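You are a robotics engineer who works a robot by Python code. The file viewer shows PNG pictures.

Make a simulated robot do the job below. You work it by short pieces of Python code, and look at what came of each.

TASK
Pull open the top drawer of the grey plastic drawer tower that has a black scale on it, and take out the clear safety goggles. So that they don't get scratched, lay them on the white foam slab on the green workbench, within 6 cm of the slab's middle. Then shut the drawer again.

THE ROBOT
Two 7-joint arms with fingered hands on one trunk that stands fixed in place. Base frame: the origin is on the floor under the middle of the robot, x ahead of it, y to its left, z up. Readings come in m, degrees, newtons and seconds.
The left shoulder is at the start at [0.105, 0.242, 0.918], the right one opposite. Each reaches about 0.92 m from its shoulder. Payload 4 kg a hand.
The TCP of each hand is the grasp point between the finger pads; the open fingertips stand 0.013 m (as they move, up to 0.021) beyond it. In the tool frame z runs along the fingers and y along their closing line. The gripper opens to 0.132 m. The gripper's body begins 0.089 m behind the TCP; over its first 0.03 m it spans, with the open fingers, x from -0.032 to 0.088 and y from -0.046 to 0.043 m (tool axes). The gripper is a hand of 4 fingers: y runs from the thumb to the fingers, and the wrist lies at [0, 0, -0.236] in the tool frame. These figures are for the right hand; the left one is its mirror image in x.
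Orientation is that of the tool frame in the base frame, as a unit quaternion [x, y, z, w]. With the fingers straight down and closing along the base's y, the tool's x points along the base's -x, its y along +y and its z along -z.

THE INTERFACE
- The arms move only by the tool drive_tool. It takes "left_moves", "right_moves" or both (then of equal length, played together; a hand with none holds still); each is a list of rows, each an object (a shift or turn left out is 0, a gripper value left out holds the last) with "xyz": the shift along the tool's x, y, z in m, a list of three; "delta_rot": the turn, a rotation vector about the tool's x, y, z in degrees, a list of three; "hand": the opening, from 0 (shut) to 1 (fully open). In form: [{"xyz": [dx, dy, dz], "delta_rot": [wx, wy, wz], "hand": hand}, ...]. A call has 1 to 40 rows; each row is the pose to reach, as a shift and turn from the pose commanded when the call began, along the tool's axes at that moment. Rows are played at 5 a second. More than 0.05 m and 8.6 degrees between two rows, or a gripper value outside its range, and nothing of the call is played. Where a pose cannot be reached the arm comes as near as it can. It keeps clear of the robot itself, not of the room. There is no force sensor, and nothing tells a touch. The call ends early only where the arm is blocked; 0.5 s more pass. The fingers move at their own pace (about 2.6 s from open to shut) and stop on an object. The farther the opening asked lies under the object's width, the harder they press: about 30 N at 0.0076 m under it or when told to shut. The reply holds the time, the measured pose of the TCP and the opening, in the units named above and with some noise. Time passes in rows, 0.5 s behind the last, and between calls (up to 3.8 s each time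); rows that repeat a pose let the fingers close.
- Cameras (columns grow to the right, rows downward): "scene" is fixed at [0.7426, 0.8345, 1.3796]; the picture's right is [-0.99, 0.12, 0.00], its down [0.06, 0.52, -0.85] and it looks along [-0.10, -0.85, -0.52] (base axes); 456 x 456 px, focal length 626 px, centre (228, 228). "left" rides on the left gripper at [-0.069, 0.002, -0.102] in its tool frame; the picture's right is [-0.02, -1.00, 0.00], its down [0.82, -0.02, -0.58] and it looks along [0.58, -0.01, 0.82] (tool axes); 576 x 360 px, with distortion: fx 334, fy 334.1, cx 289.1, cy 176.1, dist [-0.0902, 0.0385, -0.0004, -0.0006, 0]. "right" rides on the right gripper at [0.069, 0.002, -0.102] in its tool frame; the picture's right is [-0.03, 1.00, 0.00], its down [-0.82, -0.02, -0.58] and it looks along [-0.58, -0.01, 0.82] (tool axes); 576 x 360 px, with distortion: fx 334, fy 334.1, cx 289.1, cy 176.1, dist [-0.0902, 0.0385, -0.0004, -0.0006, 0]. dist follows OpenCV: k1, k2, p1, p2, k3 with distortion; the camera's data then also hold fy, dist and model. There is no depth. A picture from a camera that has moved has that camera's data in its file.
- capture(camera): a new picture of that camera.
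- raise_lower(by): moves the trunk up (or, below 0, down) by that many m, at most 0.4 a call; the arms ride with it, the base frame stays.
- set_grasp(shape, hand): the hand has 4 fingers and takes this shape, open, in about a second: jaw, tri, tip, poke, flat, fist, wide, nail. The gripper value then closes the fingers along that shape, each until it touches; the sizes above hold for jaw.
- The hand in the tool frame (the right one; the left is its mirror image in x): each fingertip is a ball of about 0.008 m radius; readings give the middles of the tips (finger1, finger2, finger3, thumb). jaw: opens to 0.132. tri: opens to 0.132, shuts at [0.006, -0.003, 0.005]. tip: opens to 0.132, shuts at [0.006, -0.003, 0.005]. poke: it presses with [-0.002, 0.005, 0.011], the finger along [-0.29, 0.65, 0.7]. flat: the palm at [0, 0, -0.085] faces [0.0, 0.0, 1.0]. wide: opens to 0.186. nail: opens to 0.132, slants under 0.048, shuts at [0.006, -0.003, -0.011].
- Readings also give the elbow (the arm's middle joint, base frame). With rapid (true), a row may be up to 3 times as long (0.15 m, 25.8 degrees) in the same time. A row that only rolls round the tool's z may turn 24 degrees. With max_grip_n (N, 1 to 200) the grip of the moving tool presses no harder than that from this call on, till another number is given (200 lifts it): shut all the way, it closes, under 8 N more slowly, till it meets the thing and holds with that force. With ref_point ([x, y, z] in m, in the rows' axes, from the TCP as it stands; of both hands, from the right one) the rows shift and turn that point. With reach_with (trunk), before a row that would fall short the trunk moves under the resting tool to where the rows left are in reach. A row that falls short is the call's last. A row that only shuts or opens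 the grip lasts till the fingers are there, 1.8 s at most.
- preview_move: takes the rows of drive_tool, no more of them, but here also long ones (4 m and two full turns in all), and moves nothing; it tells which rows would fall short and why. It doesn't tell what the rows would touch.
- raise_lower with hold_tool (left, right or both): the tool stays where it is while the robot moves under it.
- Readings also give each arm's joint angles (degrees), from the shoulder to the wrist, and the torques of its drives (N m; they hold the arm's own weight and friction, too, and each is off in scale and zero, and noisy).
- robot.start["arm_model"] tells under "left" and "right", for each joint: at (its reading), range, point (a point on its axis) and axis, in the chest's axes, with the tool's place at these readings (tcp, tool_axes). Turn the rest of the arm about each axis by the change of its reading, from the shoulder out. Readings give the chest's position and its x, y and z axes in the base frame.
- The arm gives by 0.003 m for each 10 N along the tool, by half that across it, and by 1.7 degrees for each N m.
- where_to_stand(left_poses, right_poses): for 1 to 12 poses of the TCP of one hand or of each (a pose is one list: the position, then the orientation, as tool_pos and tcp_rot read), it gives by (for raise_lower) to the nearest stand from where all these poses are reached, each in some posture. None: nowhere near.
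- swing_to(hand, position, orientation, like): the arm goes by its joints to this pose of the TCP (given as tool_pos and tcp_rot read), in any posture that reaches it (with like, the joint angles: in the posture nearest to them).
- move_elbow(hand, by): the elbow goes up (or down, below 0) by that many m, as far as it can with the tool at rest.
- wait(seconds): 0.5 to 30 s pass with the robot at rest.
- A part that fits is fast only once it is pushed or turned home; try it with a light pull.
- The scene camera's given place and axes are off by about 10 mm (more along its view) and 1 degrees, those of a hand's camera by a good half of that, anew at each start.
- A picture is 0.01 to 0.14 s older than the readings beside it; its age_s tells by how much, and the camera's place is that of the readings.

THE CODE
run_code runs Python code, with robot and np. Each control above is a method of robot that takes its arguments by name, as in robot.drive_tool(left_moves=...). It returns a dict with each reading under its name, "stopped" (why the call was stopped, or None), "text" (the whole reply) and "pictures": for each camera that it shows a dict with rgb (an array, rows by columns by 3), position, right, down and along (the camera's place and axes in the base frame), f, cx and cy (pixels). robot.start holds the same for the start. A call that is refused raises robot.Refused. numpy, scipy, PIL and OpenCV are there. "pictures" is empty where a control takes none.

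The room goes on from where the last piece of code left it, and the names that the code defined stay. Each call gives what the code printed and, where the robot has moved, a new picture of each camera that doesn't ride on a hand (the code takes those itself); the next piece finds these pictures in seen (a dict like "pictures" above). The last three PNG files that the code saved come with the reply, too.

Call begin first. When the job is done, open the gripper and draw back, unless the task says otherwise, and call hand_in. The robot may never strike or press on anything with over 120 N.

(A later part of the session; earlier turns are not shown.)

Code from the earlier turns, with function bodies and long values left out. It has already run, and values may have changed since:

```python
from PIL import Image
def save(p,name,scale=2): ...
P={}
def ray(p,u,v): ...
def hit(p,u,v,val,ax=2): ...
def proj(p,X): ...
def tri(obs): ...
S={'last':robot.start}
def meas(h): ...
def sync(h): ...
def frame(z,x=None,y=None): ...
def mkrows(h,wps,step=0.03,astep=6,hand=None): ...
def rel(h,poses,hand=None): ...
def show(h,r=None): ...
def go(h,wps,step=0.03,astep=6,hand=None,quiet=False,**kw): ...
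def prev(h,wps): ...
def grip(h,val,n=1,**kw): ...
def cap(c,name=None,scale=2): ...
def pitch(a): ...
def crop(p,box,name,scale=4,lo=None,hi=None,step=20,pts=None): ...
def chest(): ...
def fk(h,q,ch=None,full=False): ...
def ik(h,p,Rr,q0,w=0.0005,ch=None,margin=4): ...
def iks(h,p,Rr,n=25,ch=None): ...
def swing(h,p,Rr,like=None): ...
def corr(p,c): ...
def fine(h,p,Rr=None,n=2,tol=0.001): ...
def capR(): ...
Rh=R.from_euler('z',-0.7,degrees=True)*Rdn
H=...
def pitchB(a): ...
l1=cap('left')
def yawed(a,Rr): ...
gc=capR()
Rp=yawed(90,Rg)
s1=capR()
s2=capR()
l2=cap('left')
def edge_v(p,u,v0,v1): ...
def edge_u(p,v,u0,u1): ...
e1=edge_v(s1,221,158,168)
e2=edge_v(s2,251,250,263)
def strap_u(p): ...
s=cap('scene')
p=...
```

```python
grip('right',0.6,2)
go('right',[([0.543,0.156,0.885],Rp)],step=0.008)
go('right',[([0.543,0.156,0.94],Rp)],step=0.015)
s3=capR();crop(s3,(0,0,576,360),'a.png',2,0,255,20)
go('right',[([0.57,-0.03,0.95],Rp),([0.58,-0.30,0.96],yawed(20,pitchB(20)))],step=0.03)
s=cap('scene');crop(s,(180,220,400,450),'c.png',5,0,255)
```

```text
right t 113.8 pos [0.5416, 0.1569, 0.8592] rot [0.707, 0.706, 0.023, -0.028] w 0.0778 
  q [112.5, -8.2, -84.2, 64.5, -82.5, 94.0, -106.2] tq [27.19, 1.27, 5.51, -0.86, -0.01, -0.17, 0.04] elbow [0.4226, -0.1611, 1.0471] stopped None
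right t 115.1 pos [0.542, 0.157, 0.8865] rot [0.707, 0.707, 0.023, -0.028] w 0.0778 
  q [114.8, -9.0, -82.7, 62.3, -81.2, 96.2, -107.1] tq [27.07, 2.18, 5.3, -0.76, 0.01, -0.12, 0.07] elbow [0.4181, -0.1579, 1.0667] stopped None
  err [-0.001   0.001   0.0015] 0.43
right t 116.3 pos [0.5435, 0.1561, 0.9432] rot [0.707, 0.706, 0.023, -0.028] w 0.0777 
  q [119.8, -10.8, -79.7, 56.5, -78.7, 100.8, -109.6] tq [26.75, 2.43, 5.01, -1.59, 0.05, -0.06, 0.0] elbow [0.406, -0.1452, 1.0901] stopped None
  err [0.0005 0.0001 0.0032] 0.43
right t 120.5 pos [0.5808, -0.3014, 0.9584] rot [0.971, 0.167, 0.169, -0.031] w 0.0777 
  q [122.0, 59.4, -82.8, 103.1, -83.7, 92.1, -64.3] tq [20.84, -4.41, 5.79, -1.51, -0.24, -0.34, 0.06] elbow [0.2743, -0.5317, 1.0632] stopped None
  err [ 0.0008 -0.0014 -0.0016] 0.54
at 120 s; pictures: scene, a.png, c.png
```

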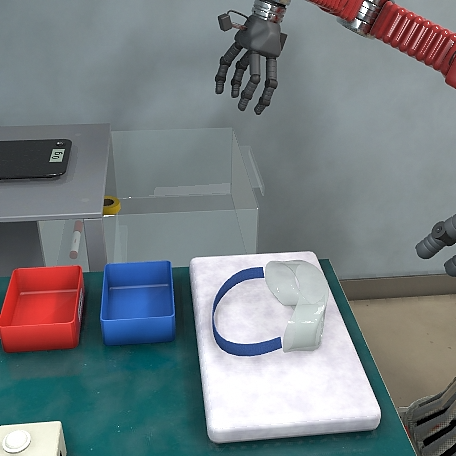

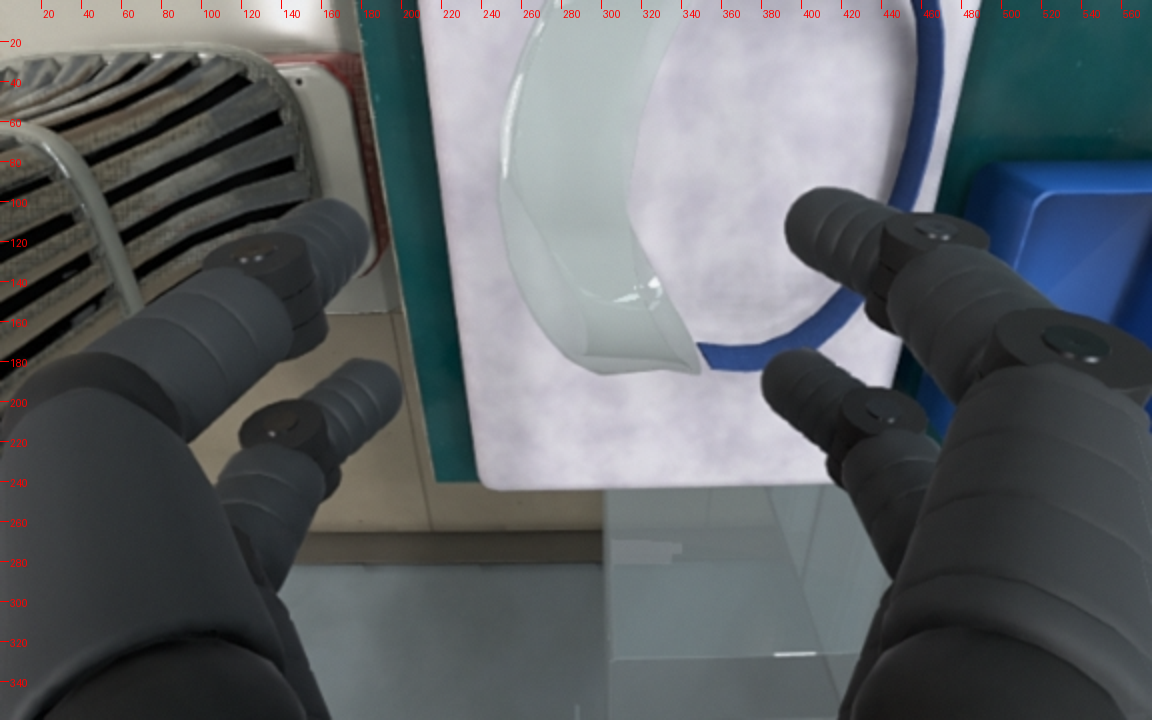

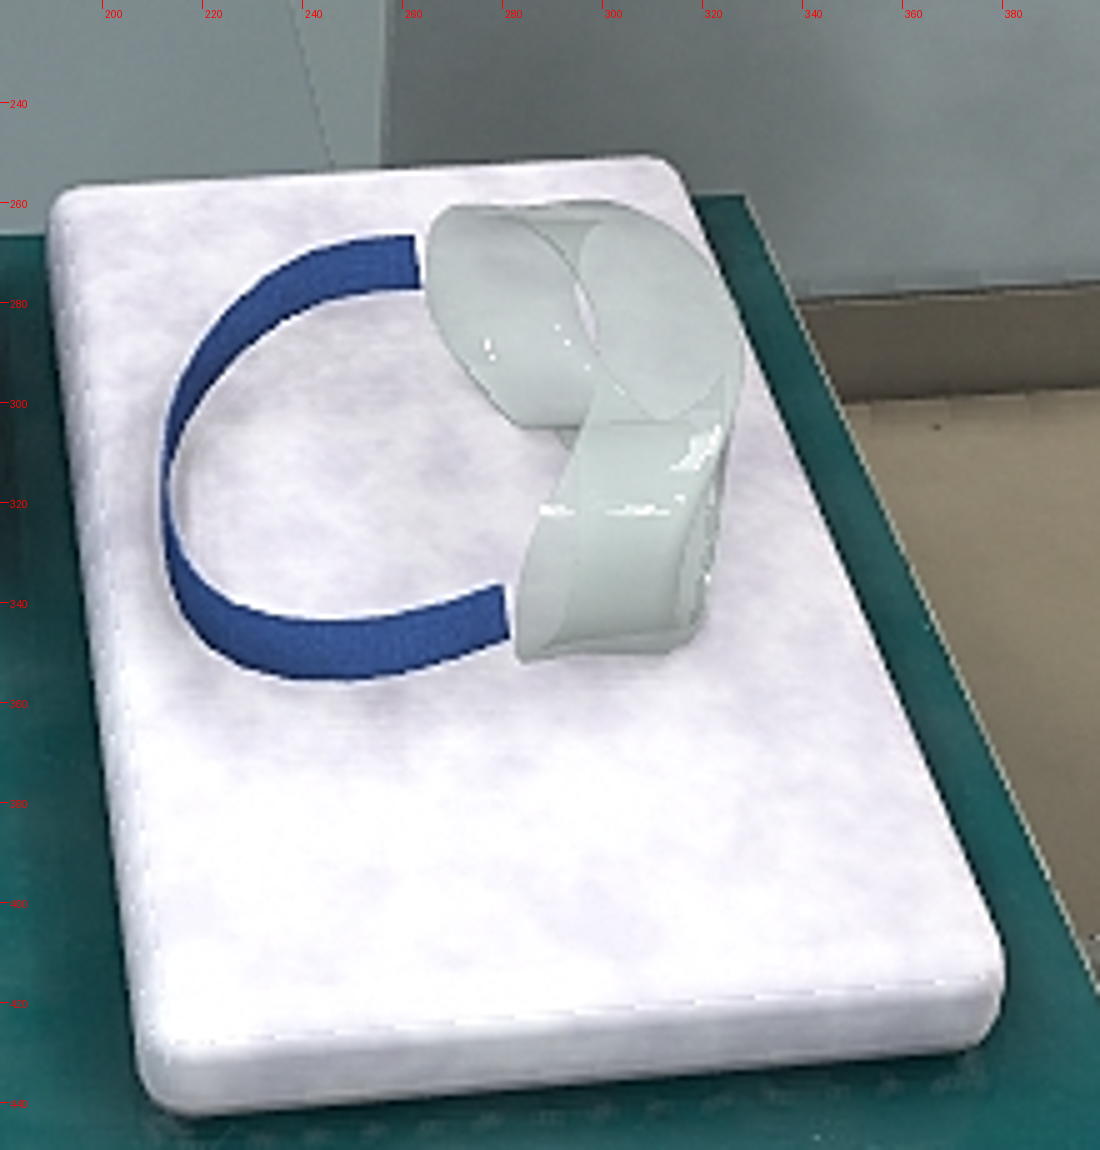

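```python
r=robot.raise_lower(by=0.08);S['last']=r;sync('left');sync('right');show('right');print(r['chest position'])
grip('right',0.0,2,max_grip_n=15)
swing('right',[0.55,-0.40,0.96],Rh,[22.7,90.7,-43.1,133.1,-39.3,-51.0,-61.9])
prev('right',[([0.48,-0.40,0.87],Rh),([0.48,-0.37,0.7685],Rh),([0.81,-0.37,0.7685],Rh)])
```

```text
right t 122.0 pos [0.5791, -0.3006, 1.0379] rot [0.971, 0.168, 0.167, -0.032] w 0.0777 
  q [99.6, 53.7, -59.7, 98.8, -92.9, 102.6, -66.2] tq [23.04, -0.99, 5.98, -0.25, -0.1, -0.37, 0.08] elbow [0.2924, -0.5117, 1.0946] stopped None
[0.0422, -0.001, 1.0755]
right t 125.5 pos [0.5785, -0.3007, 1.0392] rot [0.971, 0.169, 0.168, -0.032] w 0.0 
  q [99.8, 53.7, -59.7, 98.7, -92.9, 102.7, -66.1] tq [22.3, -0.73, 5.69, -0.23, -0.18, -0.5, 0.04] elbow [0.2887, -0.5122, 1.096] stopped None
right t 130.4 pos [0.5507, -0.3999, 0.96] rot [-0.499, 0.503, -0.5, 0.498] w 0.0 
  q [31.8, 93.1, -48.1, 135.0, -33.6, -49.3, -64.0] tq [9.84, 14.08, 5.58, 1.54, -0.7, -0.53, -0.02] elbow [0.077, -0.5978, 1.0782] stopped None
every row is in reach
right fingertips at the last pose, as now bent (base frame): [[0.815, -0.39, 0.763], [0.815, -0.354, 0.764], [0.815, -0.354, 0.774], [0.815, -0.391, 0.773]]
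at 130 s; pictures: scene
```

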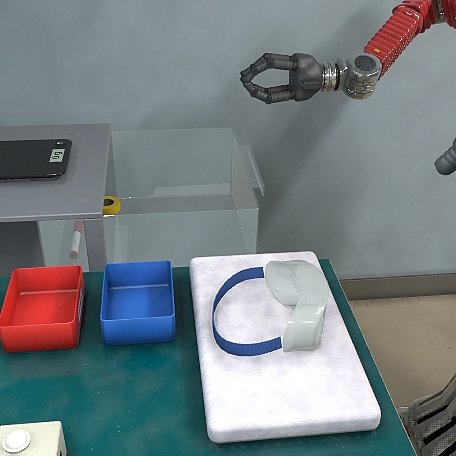

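```python
go('right',[([0.48,-0.40,0.87],Rh),([0.48,-0.37,0.7685],Rh)],step=0.02)
go('right',[([0.50,-0.37,0.7685],Rh)],step=0.01)
fine('right',[0.50,-0.37,0.7685],Rh,n=1)
H2=[np.array(h)+[-0.2925,0,0] for h in H]
c1=capR();crop(c1,(0,0,576,360),'a.png',2,0,240,20,pts=H2)
s=cap('scene');crop(s,(200,110,340,240),'b.png',7,0,200)
```

```text
right t 133.1 pos [0.4783, -0.3704, 0.7688] rot [0.495, -0.502, 0.506, -0.498] w 0.0 
  q [16.6, 76.0, -64.3, 123.4, -68.2, -64.9, -53.0] tq [7.64, 15.0, 4.06, 5.06, -0.63, -0.73, -0.01] elbow [0.0896, -0.5789, 0.9636] stopped None
  err [-0.0017 -0.0004  0.0003] 0.44
right t 134.0 pos [0.4997, -0.3724, 0.7692] rot [0.495, -0.503, 0.505, -0.497] w 0.0 
  q [18.6, 74.4, -63.0, 121.3, -66.2, -62.0, -53.9] tq [8.36, 14.56, 4.24, 4.96, -0.65, -0.76, -0.03] elbow [0.0932, -0.5759, 0.957] stopped None
  err [-0.0003 -0.0024  0.0007] 0.32
right t 134.8 pos [0.5008, -0.3685, 0.7677] rot [0.495, -0.502, 0.506, -0.496] w 0.0 
  q [18.7, 74.1, -63.0, 121.3, -66.1, -61.9, -54.3] tq [9.09, 13.34, 4.37, 4.63, -0.7, -0.72, 0.05] elbow [0.0954, -0.577, 0.9553] stopped None
at 135 s; pictures: scene, a.png, b.png
```

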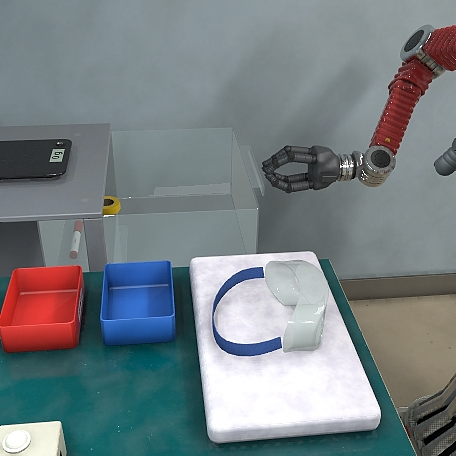

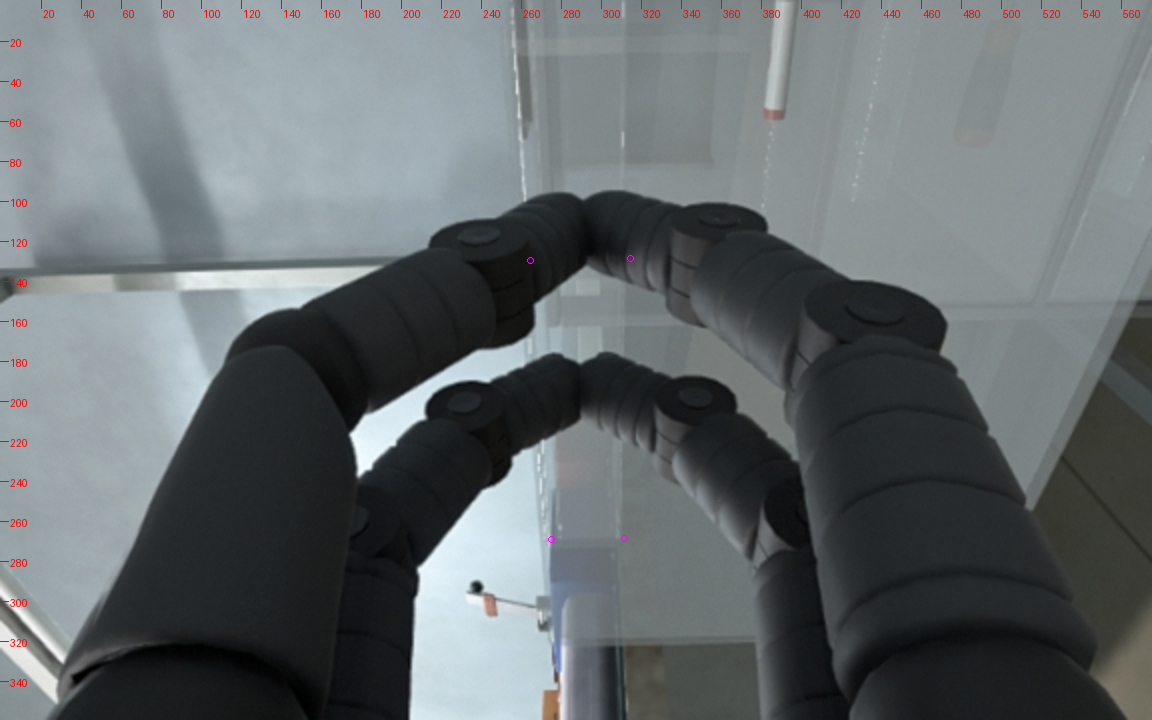

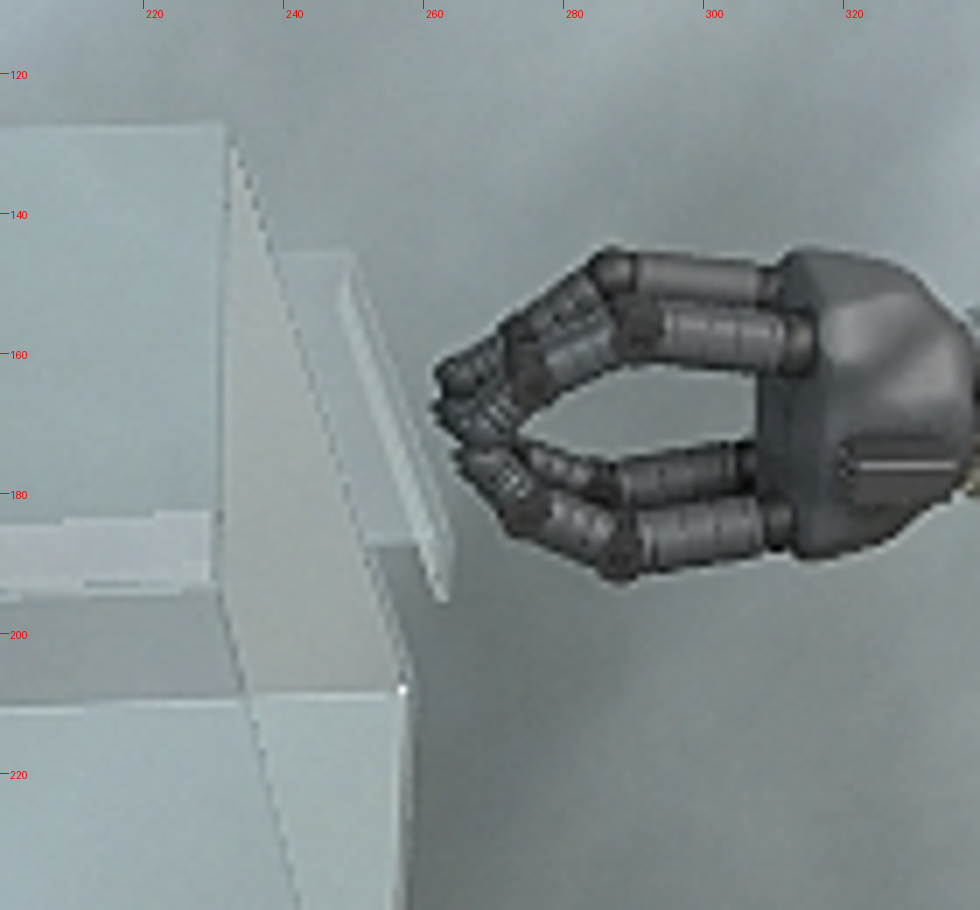

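```python
go('right',[([0.535,-0.370,0.769],Rh)],step=0.004)
go('right',[([0.66,-0.371,0.769],Rh)],step=0.009)
go('right',[([0.785,-0.372,0.769],Rh)],step=0.009)
print(S['last']['right_fingertips'])
c2=capR();crop(c2,(0,0,576,360),'a.png',2,0,240,20)
s=cap('scene');crop(s,(80,110,220,240),'b.png',7,0,200)
```

```text
right t 136.9 pos [0.5339, -0.3703, 0.768] rot [-0.499, 0.503, -0.501, 0.496] w 0.0 
  q [22.1, 71.6, -61.1, 117.6, -62.9, -56.7, -55.7] tq [11.75, 12.71, 5.31, 4.91, -0.75, -0.46, -0.02] elbow [0.1048, -0.57, 0.9434] stopped None
  err [-0.0011 -0.0003 -0.001 ] 0.35
right t 140.1 pos [0.6581, -0.3708, 0.7678] rot [-0.499, 0.503, -0.502, 0.497] w 0.0 
  q [36.3, 58.9, -59.5, 99.0, -56.8, -42.3, -59.5] tq [17.43, 10.82, 6.1, 3.98, -0.56, -0.59, -0.01] elbow [0.168, -0.5311, 0.8979] stopped None
  err [-0.0019  0.0002 -0.0012] 0.26
right t 143.3 pos [0.7838, -0.3705, 0.7659] rot [-0.499, 0.503, -0.501, 0.497] w 0.0 
  q [49.7, 43.2, -59.3, 71.2, -63.2, -28.0, -53.7] tq [24.17, 7.77, 5.77, 3.25, -0.33, -0.82, 0.03] elbow [0.2492, -0.4645, 0.8729] stopped None
  err [-0.0012  0.0015 -0.0031] 0.33
[[0.0183, 0.0053, 0.0044], [-0.0175, 0.0054, 0.0038], [-0.0178, -0.0051, 0.0043], [0.0179, -0.0032, 0.0058]]
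at 143 s; pictures: scene, a.png, b.png
```

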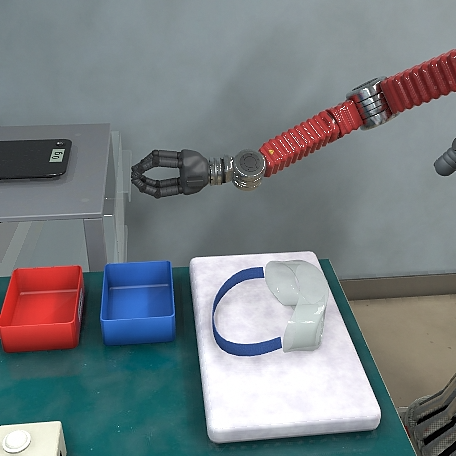

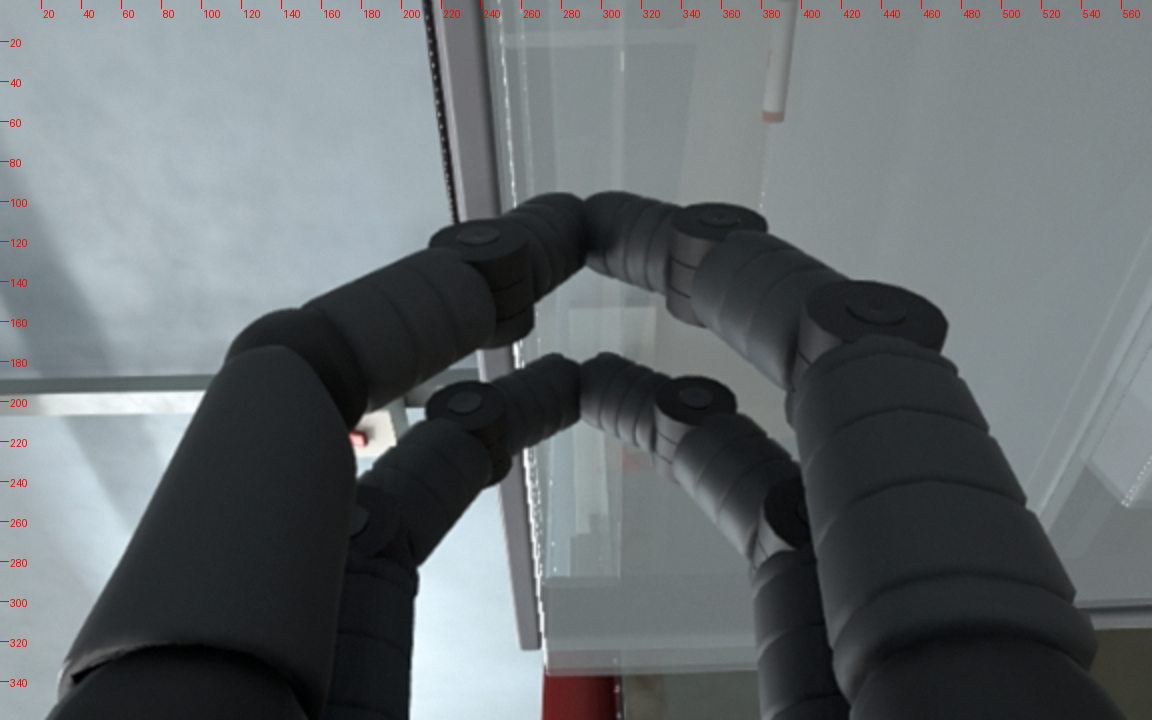

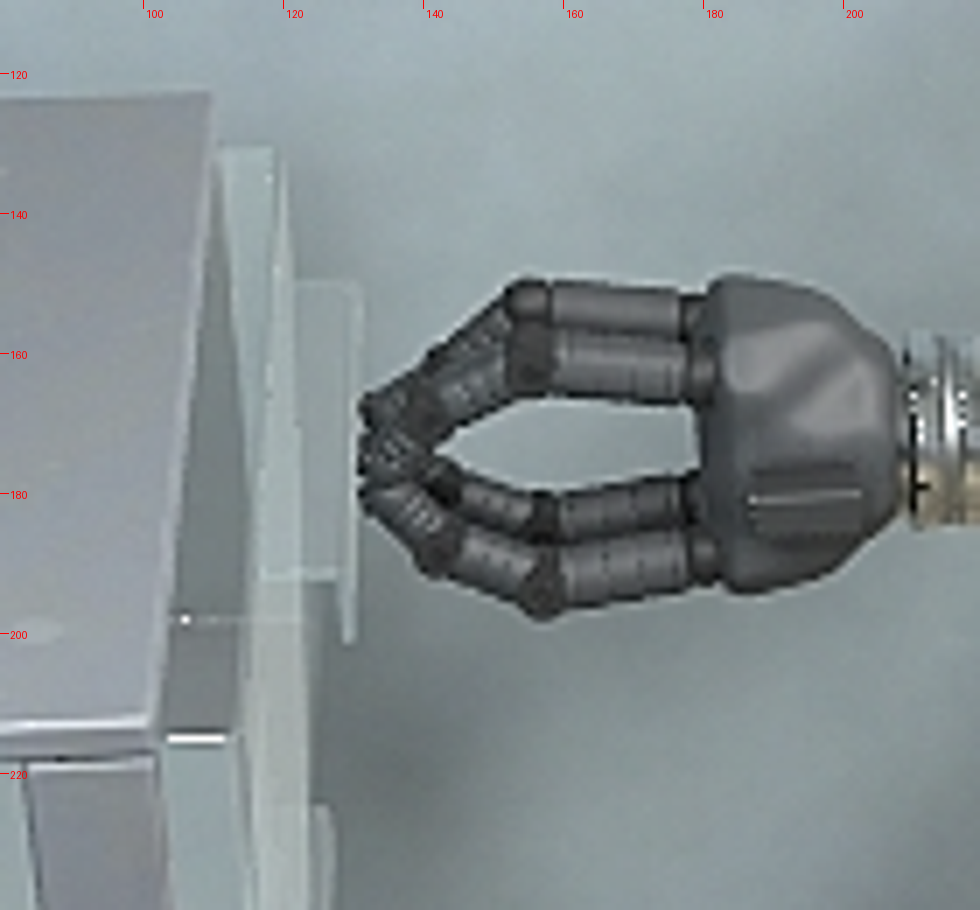

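```python
for x in (0.798,0.804,0.807,0.810,0.8125):
    go('right',[([x,-0.372,0.7705],Rh)],step=0.004,quiet=True); r=S['last']
    print(x,r['right_tool_pos'],r['right_joint torques'],r['stopped'])
    if x-r['right_tool_pos'][0]>0.0045 or r['right_joint torques'][3]<-0.5: print('stop');break
s=cap('scene');crop(s,(80,110,220,240),'b.png',7,0,200)
crop(P['scene'],(80,110,220,240),'c.png',7,0,200)
```

```text
0.798 [0.7973, -0.3713, 0.7676] [24.96, 7.23, 5.52, 4.88, -0.43, -0.86, -0.03] None
0.804 [0.8024, -0.3714, 0.7696] [26.32, 7.05, 5.69, 4.5, -0.42, -0.88, -0.04] None
0.807 [0.805, -0.3715, 0.768] [25.77, 7.8, 5.67, 3.89, -0.3, -1.11, -0.04] None
0.81 [0.8054, -0.3718, 0.7681] [27.76, 5.95, 6.1, 3.78, -0.3, -0.94, -0.02] None
stop
at 146 s; pictures: scene, b.png, c.png
```

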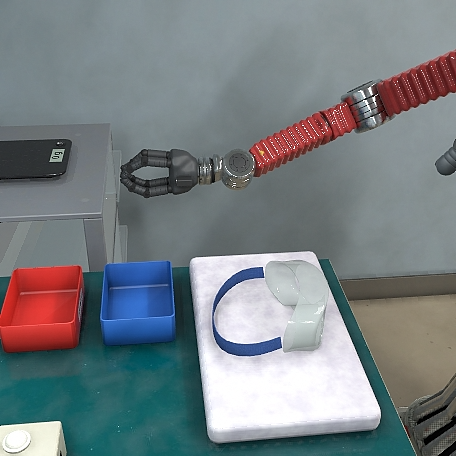

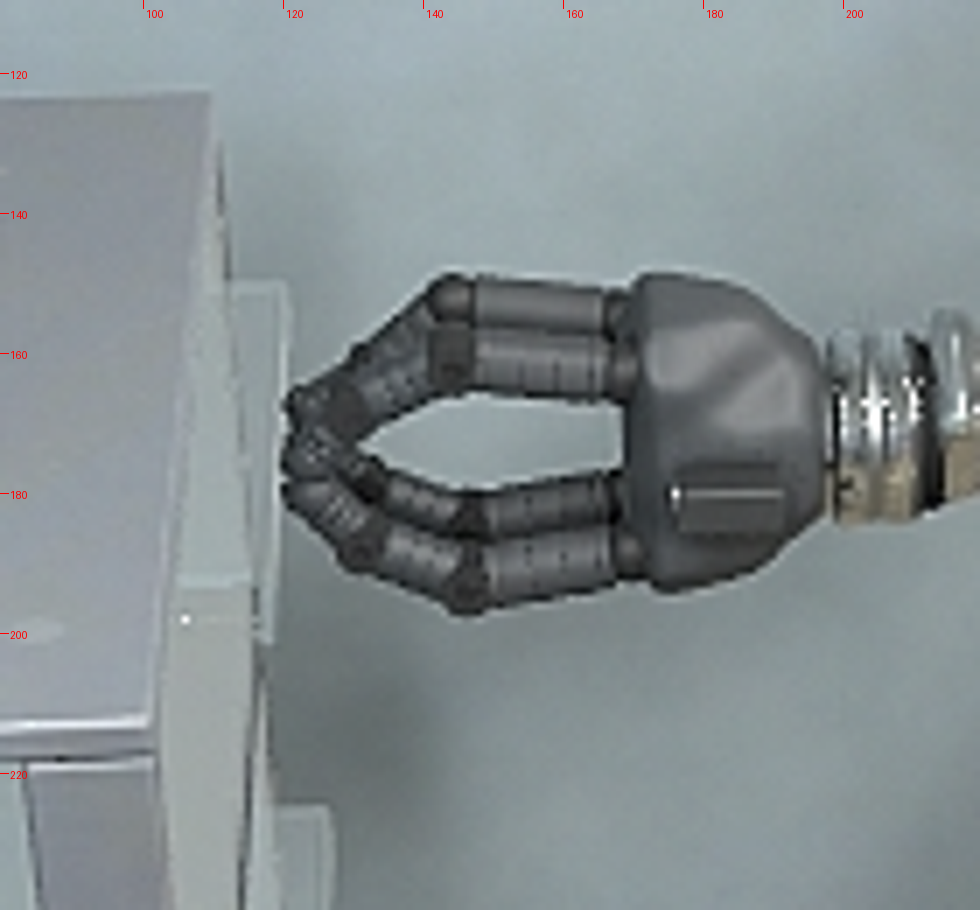

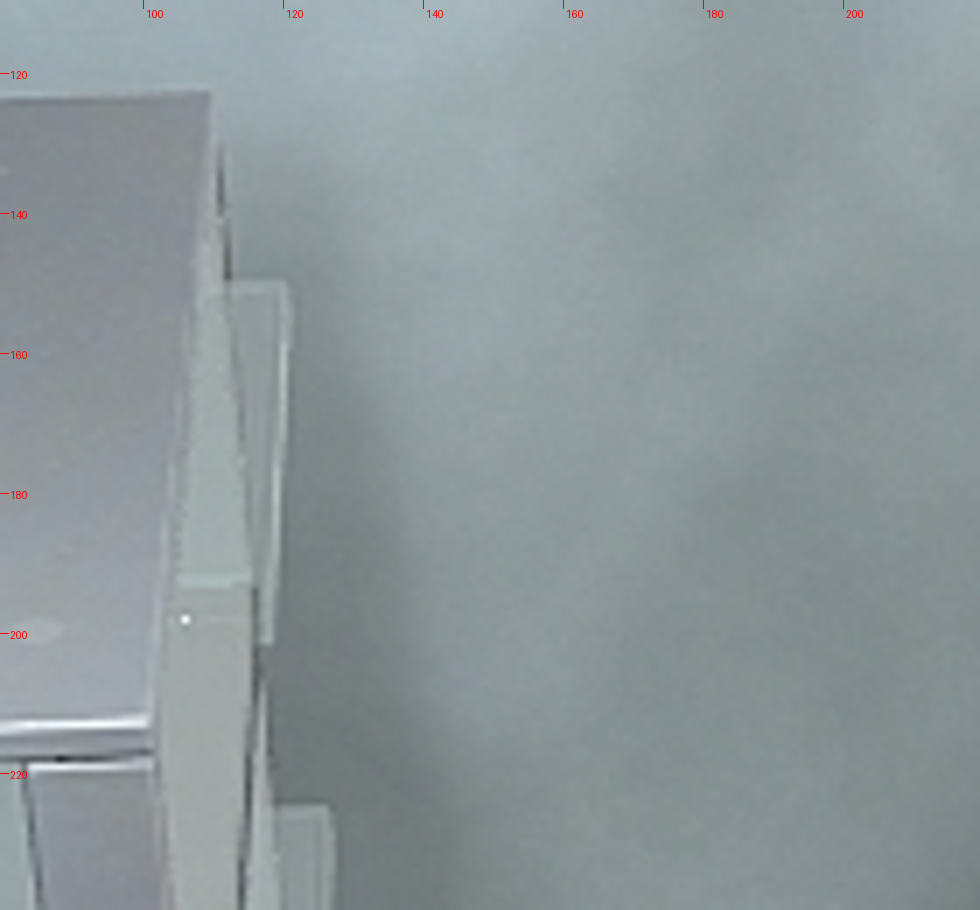

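```python
go('right',[([0.78,-0.372,0.7705],Rh)],step=0.008,quiet=True)
go('right',[([0.62,-0.40,0.80],Rh),([0.56,-0.44,0.88],Rh)],step=0.03,quiet=True)
grip('right',1.0,2,max_grip_n=200)
f1=capR();crop(f1,(0,0,576,360),'a.png',2,0,240,20)
sync('left')
go('left',[([0.61,0.17,1.13],pitch(35))])
l3=cap('left');crop(l3,(0,0,576,360),'b.png',2,0,255,20)
go('left',[([0.48,0.48,1.15],None)])
r=robot.wait(seconds=2);S['last']=r
s=cap('scene')
d=np.abs(s['rgb'].astype(float)-P['scene']['rgb'].astype(float)).mean(2)
Image.fromarray(np.hstack([P['scene']['rgb'],s['rgb'],np.repeat(np.clip(d*4,0,255).astype(np.uint8)[...,None],3,2)])).save('c.png')
```

```text
right t 151.3 pos [0.5599, -0.4384, 0.8797] rot [-0.499, 0.503, -0.501, 0.497] w 0.1308 
  q [29.2, 88.4, -56.0, 123.0, -51.6, -47.6, -50.4] tq [9.92, 15.13, 5.49, 2.33, -0.59, -0.87, 0.03] elbow [0.088, -0.595, 1.047] stopped None
left t 154.6 pos [0.61, 0.17, 1.13] rot [-0.001, 0.954, 0.002, 0.301] w 0.1319 
  q [105.6, 35.5, -63.2, 100.8, -109.8, 103.7, -32.1] tq [20.33, -3.56, 5.02, -0.71, -0.62, 0.04, -0.3] elbow [0.3514, 0.4247, 1.1591] stopped None
  err [0. 0. 0.] 0.26
left t 157.5 pos [0.4801, 0.4798, 1.1513] rot [0.001, 0.953, -0.001, 0.302] w 0.1319 
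  q [99.4, 81.3, -48.0, 108.2, -91.5, 100.2, -65.1] tq [11.26, -3.48, 4.31, -1.36, -0.36, 0.0, -0.31] elbow [0.1291, 0.5879, 1.1264] stopped None
  err [ 0.0001 -0.0002  0.0013] 0.23
at 159 s; pictures: scene, a.png, b.png, c.png
```

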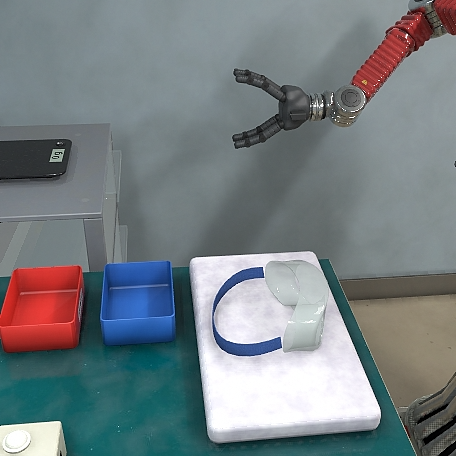

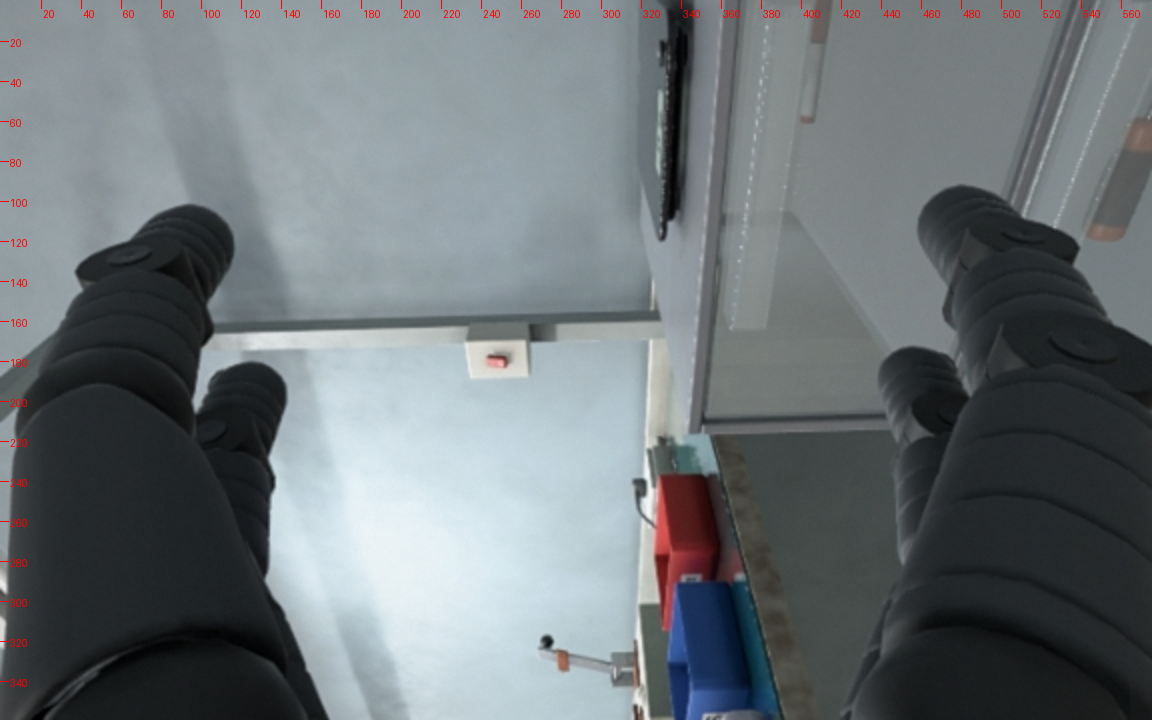

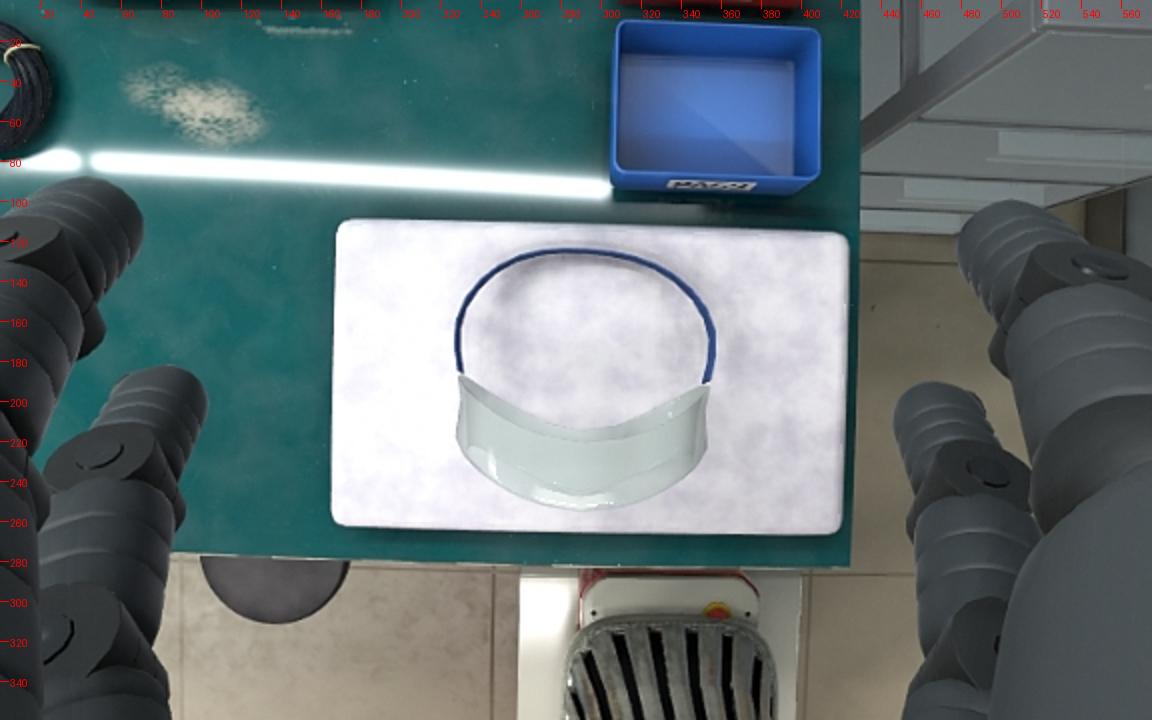

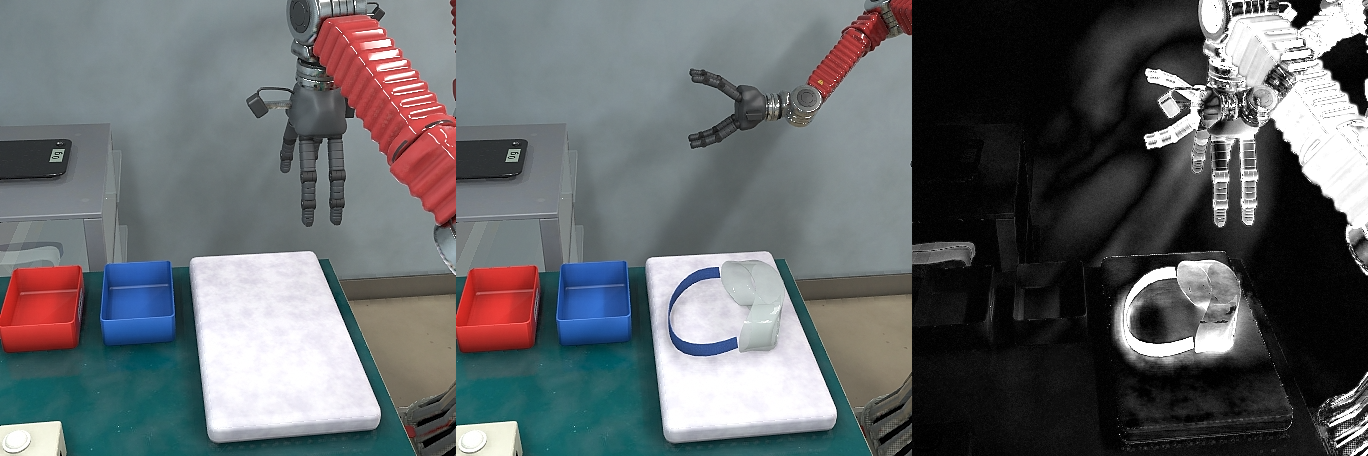

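```python
Cs=np.mean([hit(l3,u,v,0.79) for u,v in [(168,109),(425,116),(421,268),(165,262)]],0)
back=hit(l3,292,124,0.805);front=hit(l3,290,254,0.86);eL=hit(l3,230,186,0.83);eR=hit(l3,354,191,0.83)
bb=np.array([(back[0]+front[0])/2,(eL[1]+eR[1])/2]);body=np.array([(front[0]+(eL[0]+eR[0])/2)/2,bb[1]])
print(Cs,'whole',bb,np.linalg.norm(bb-Cs[:2]),'body only',body,np.linalg.norm(body-Cs[:2]))
```

```text
[0.5867 0.1557 0.79  ] whole [0.5939 0.1616] 0.009306549031810614 body only [0.5511 0.1616] 0.036035648720594095
at 159 s; pictures: none, as the robot has not moved
```

Request:
hand_in()

```text
Handed in.
```

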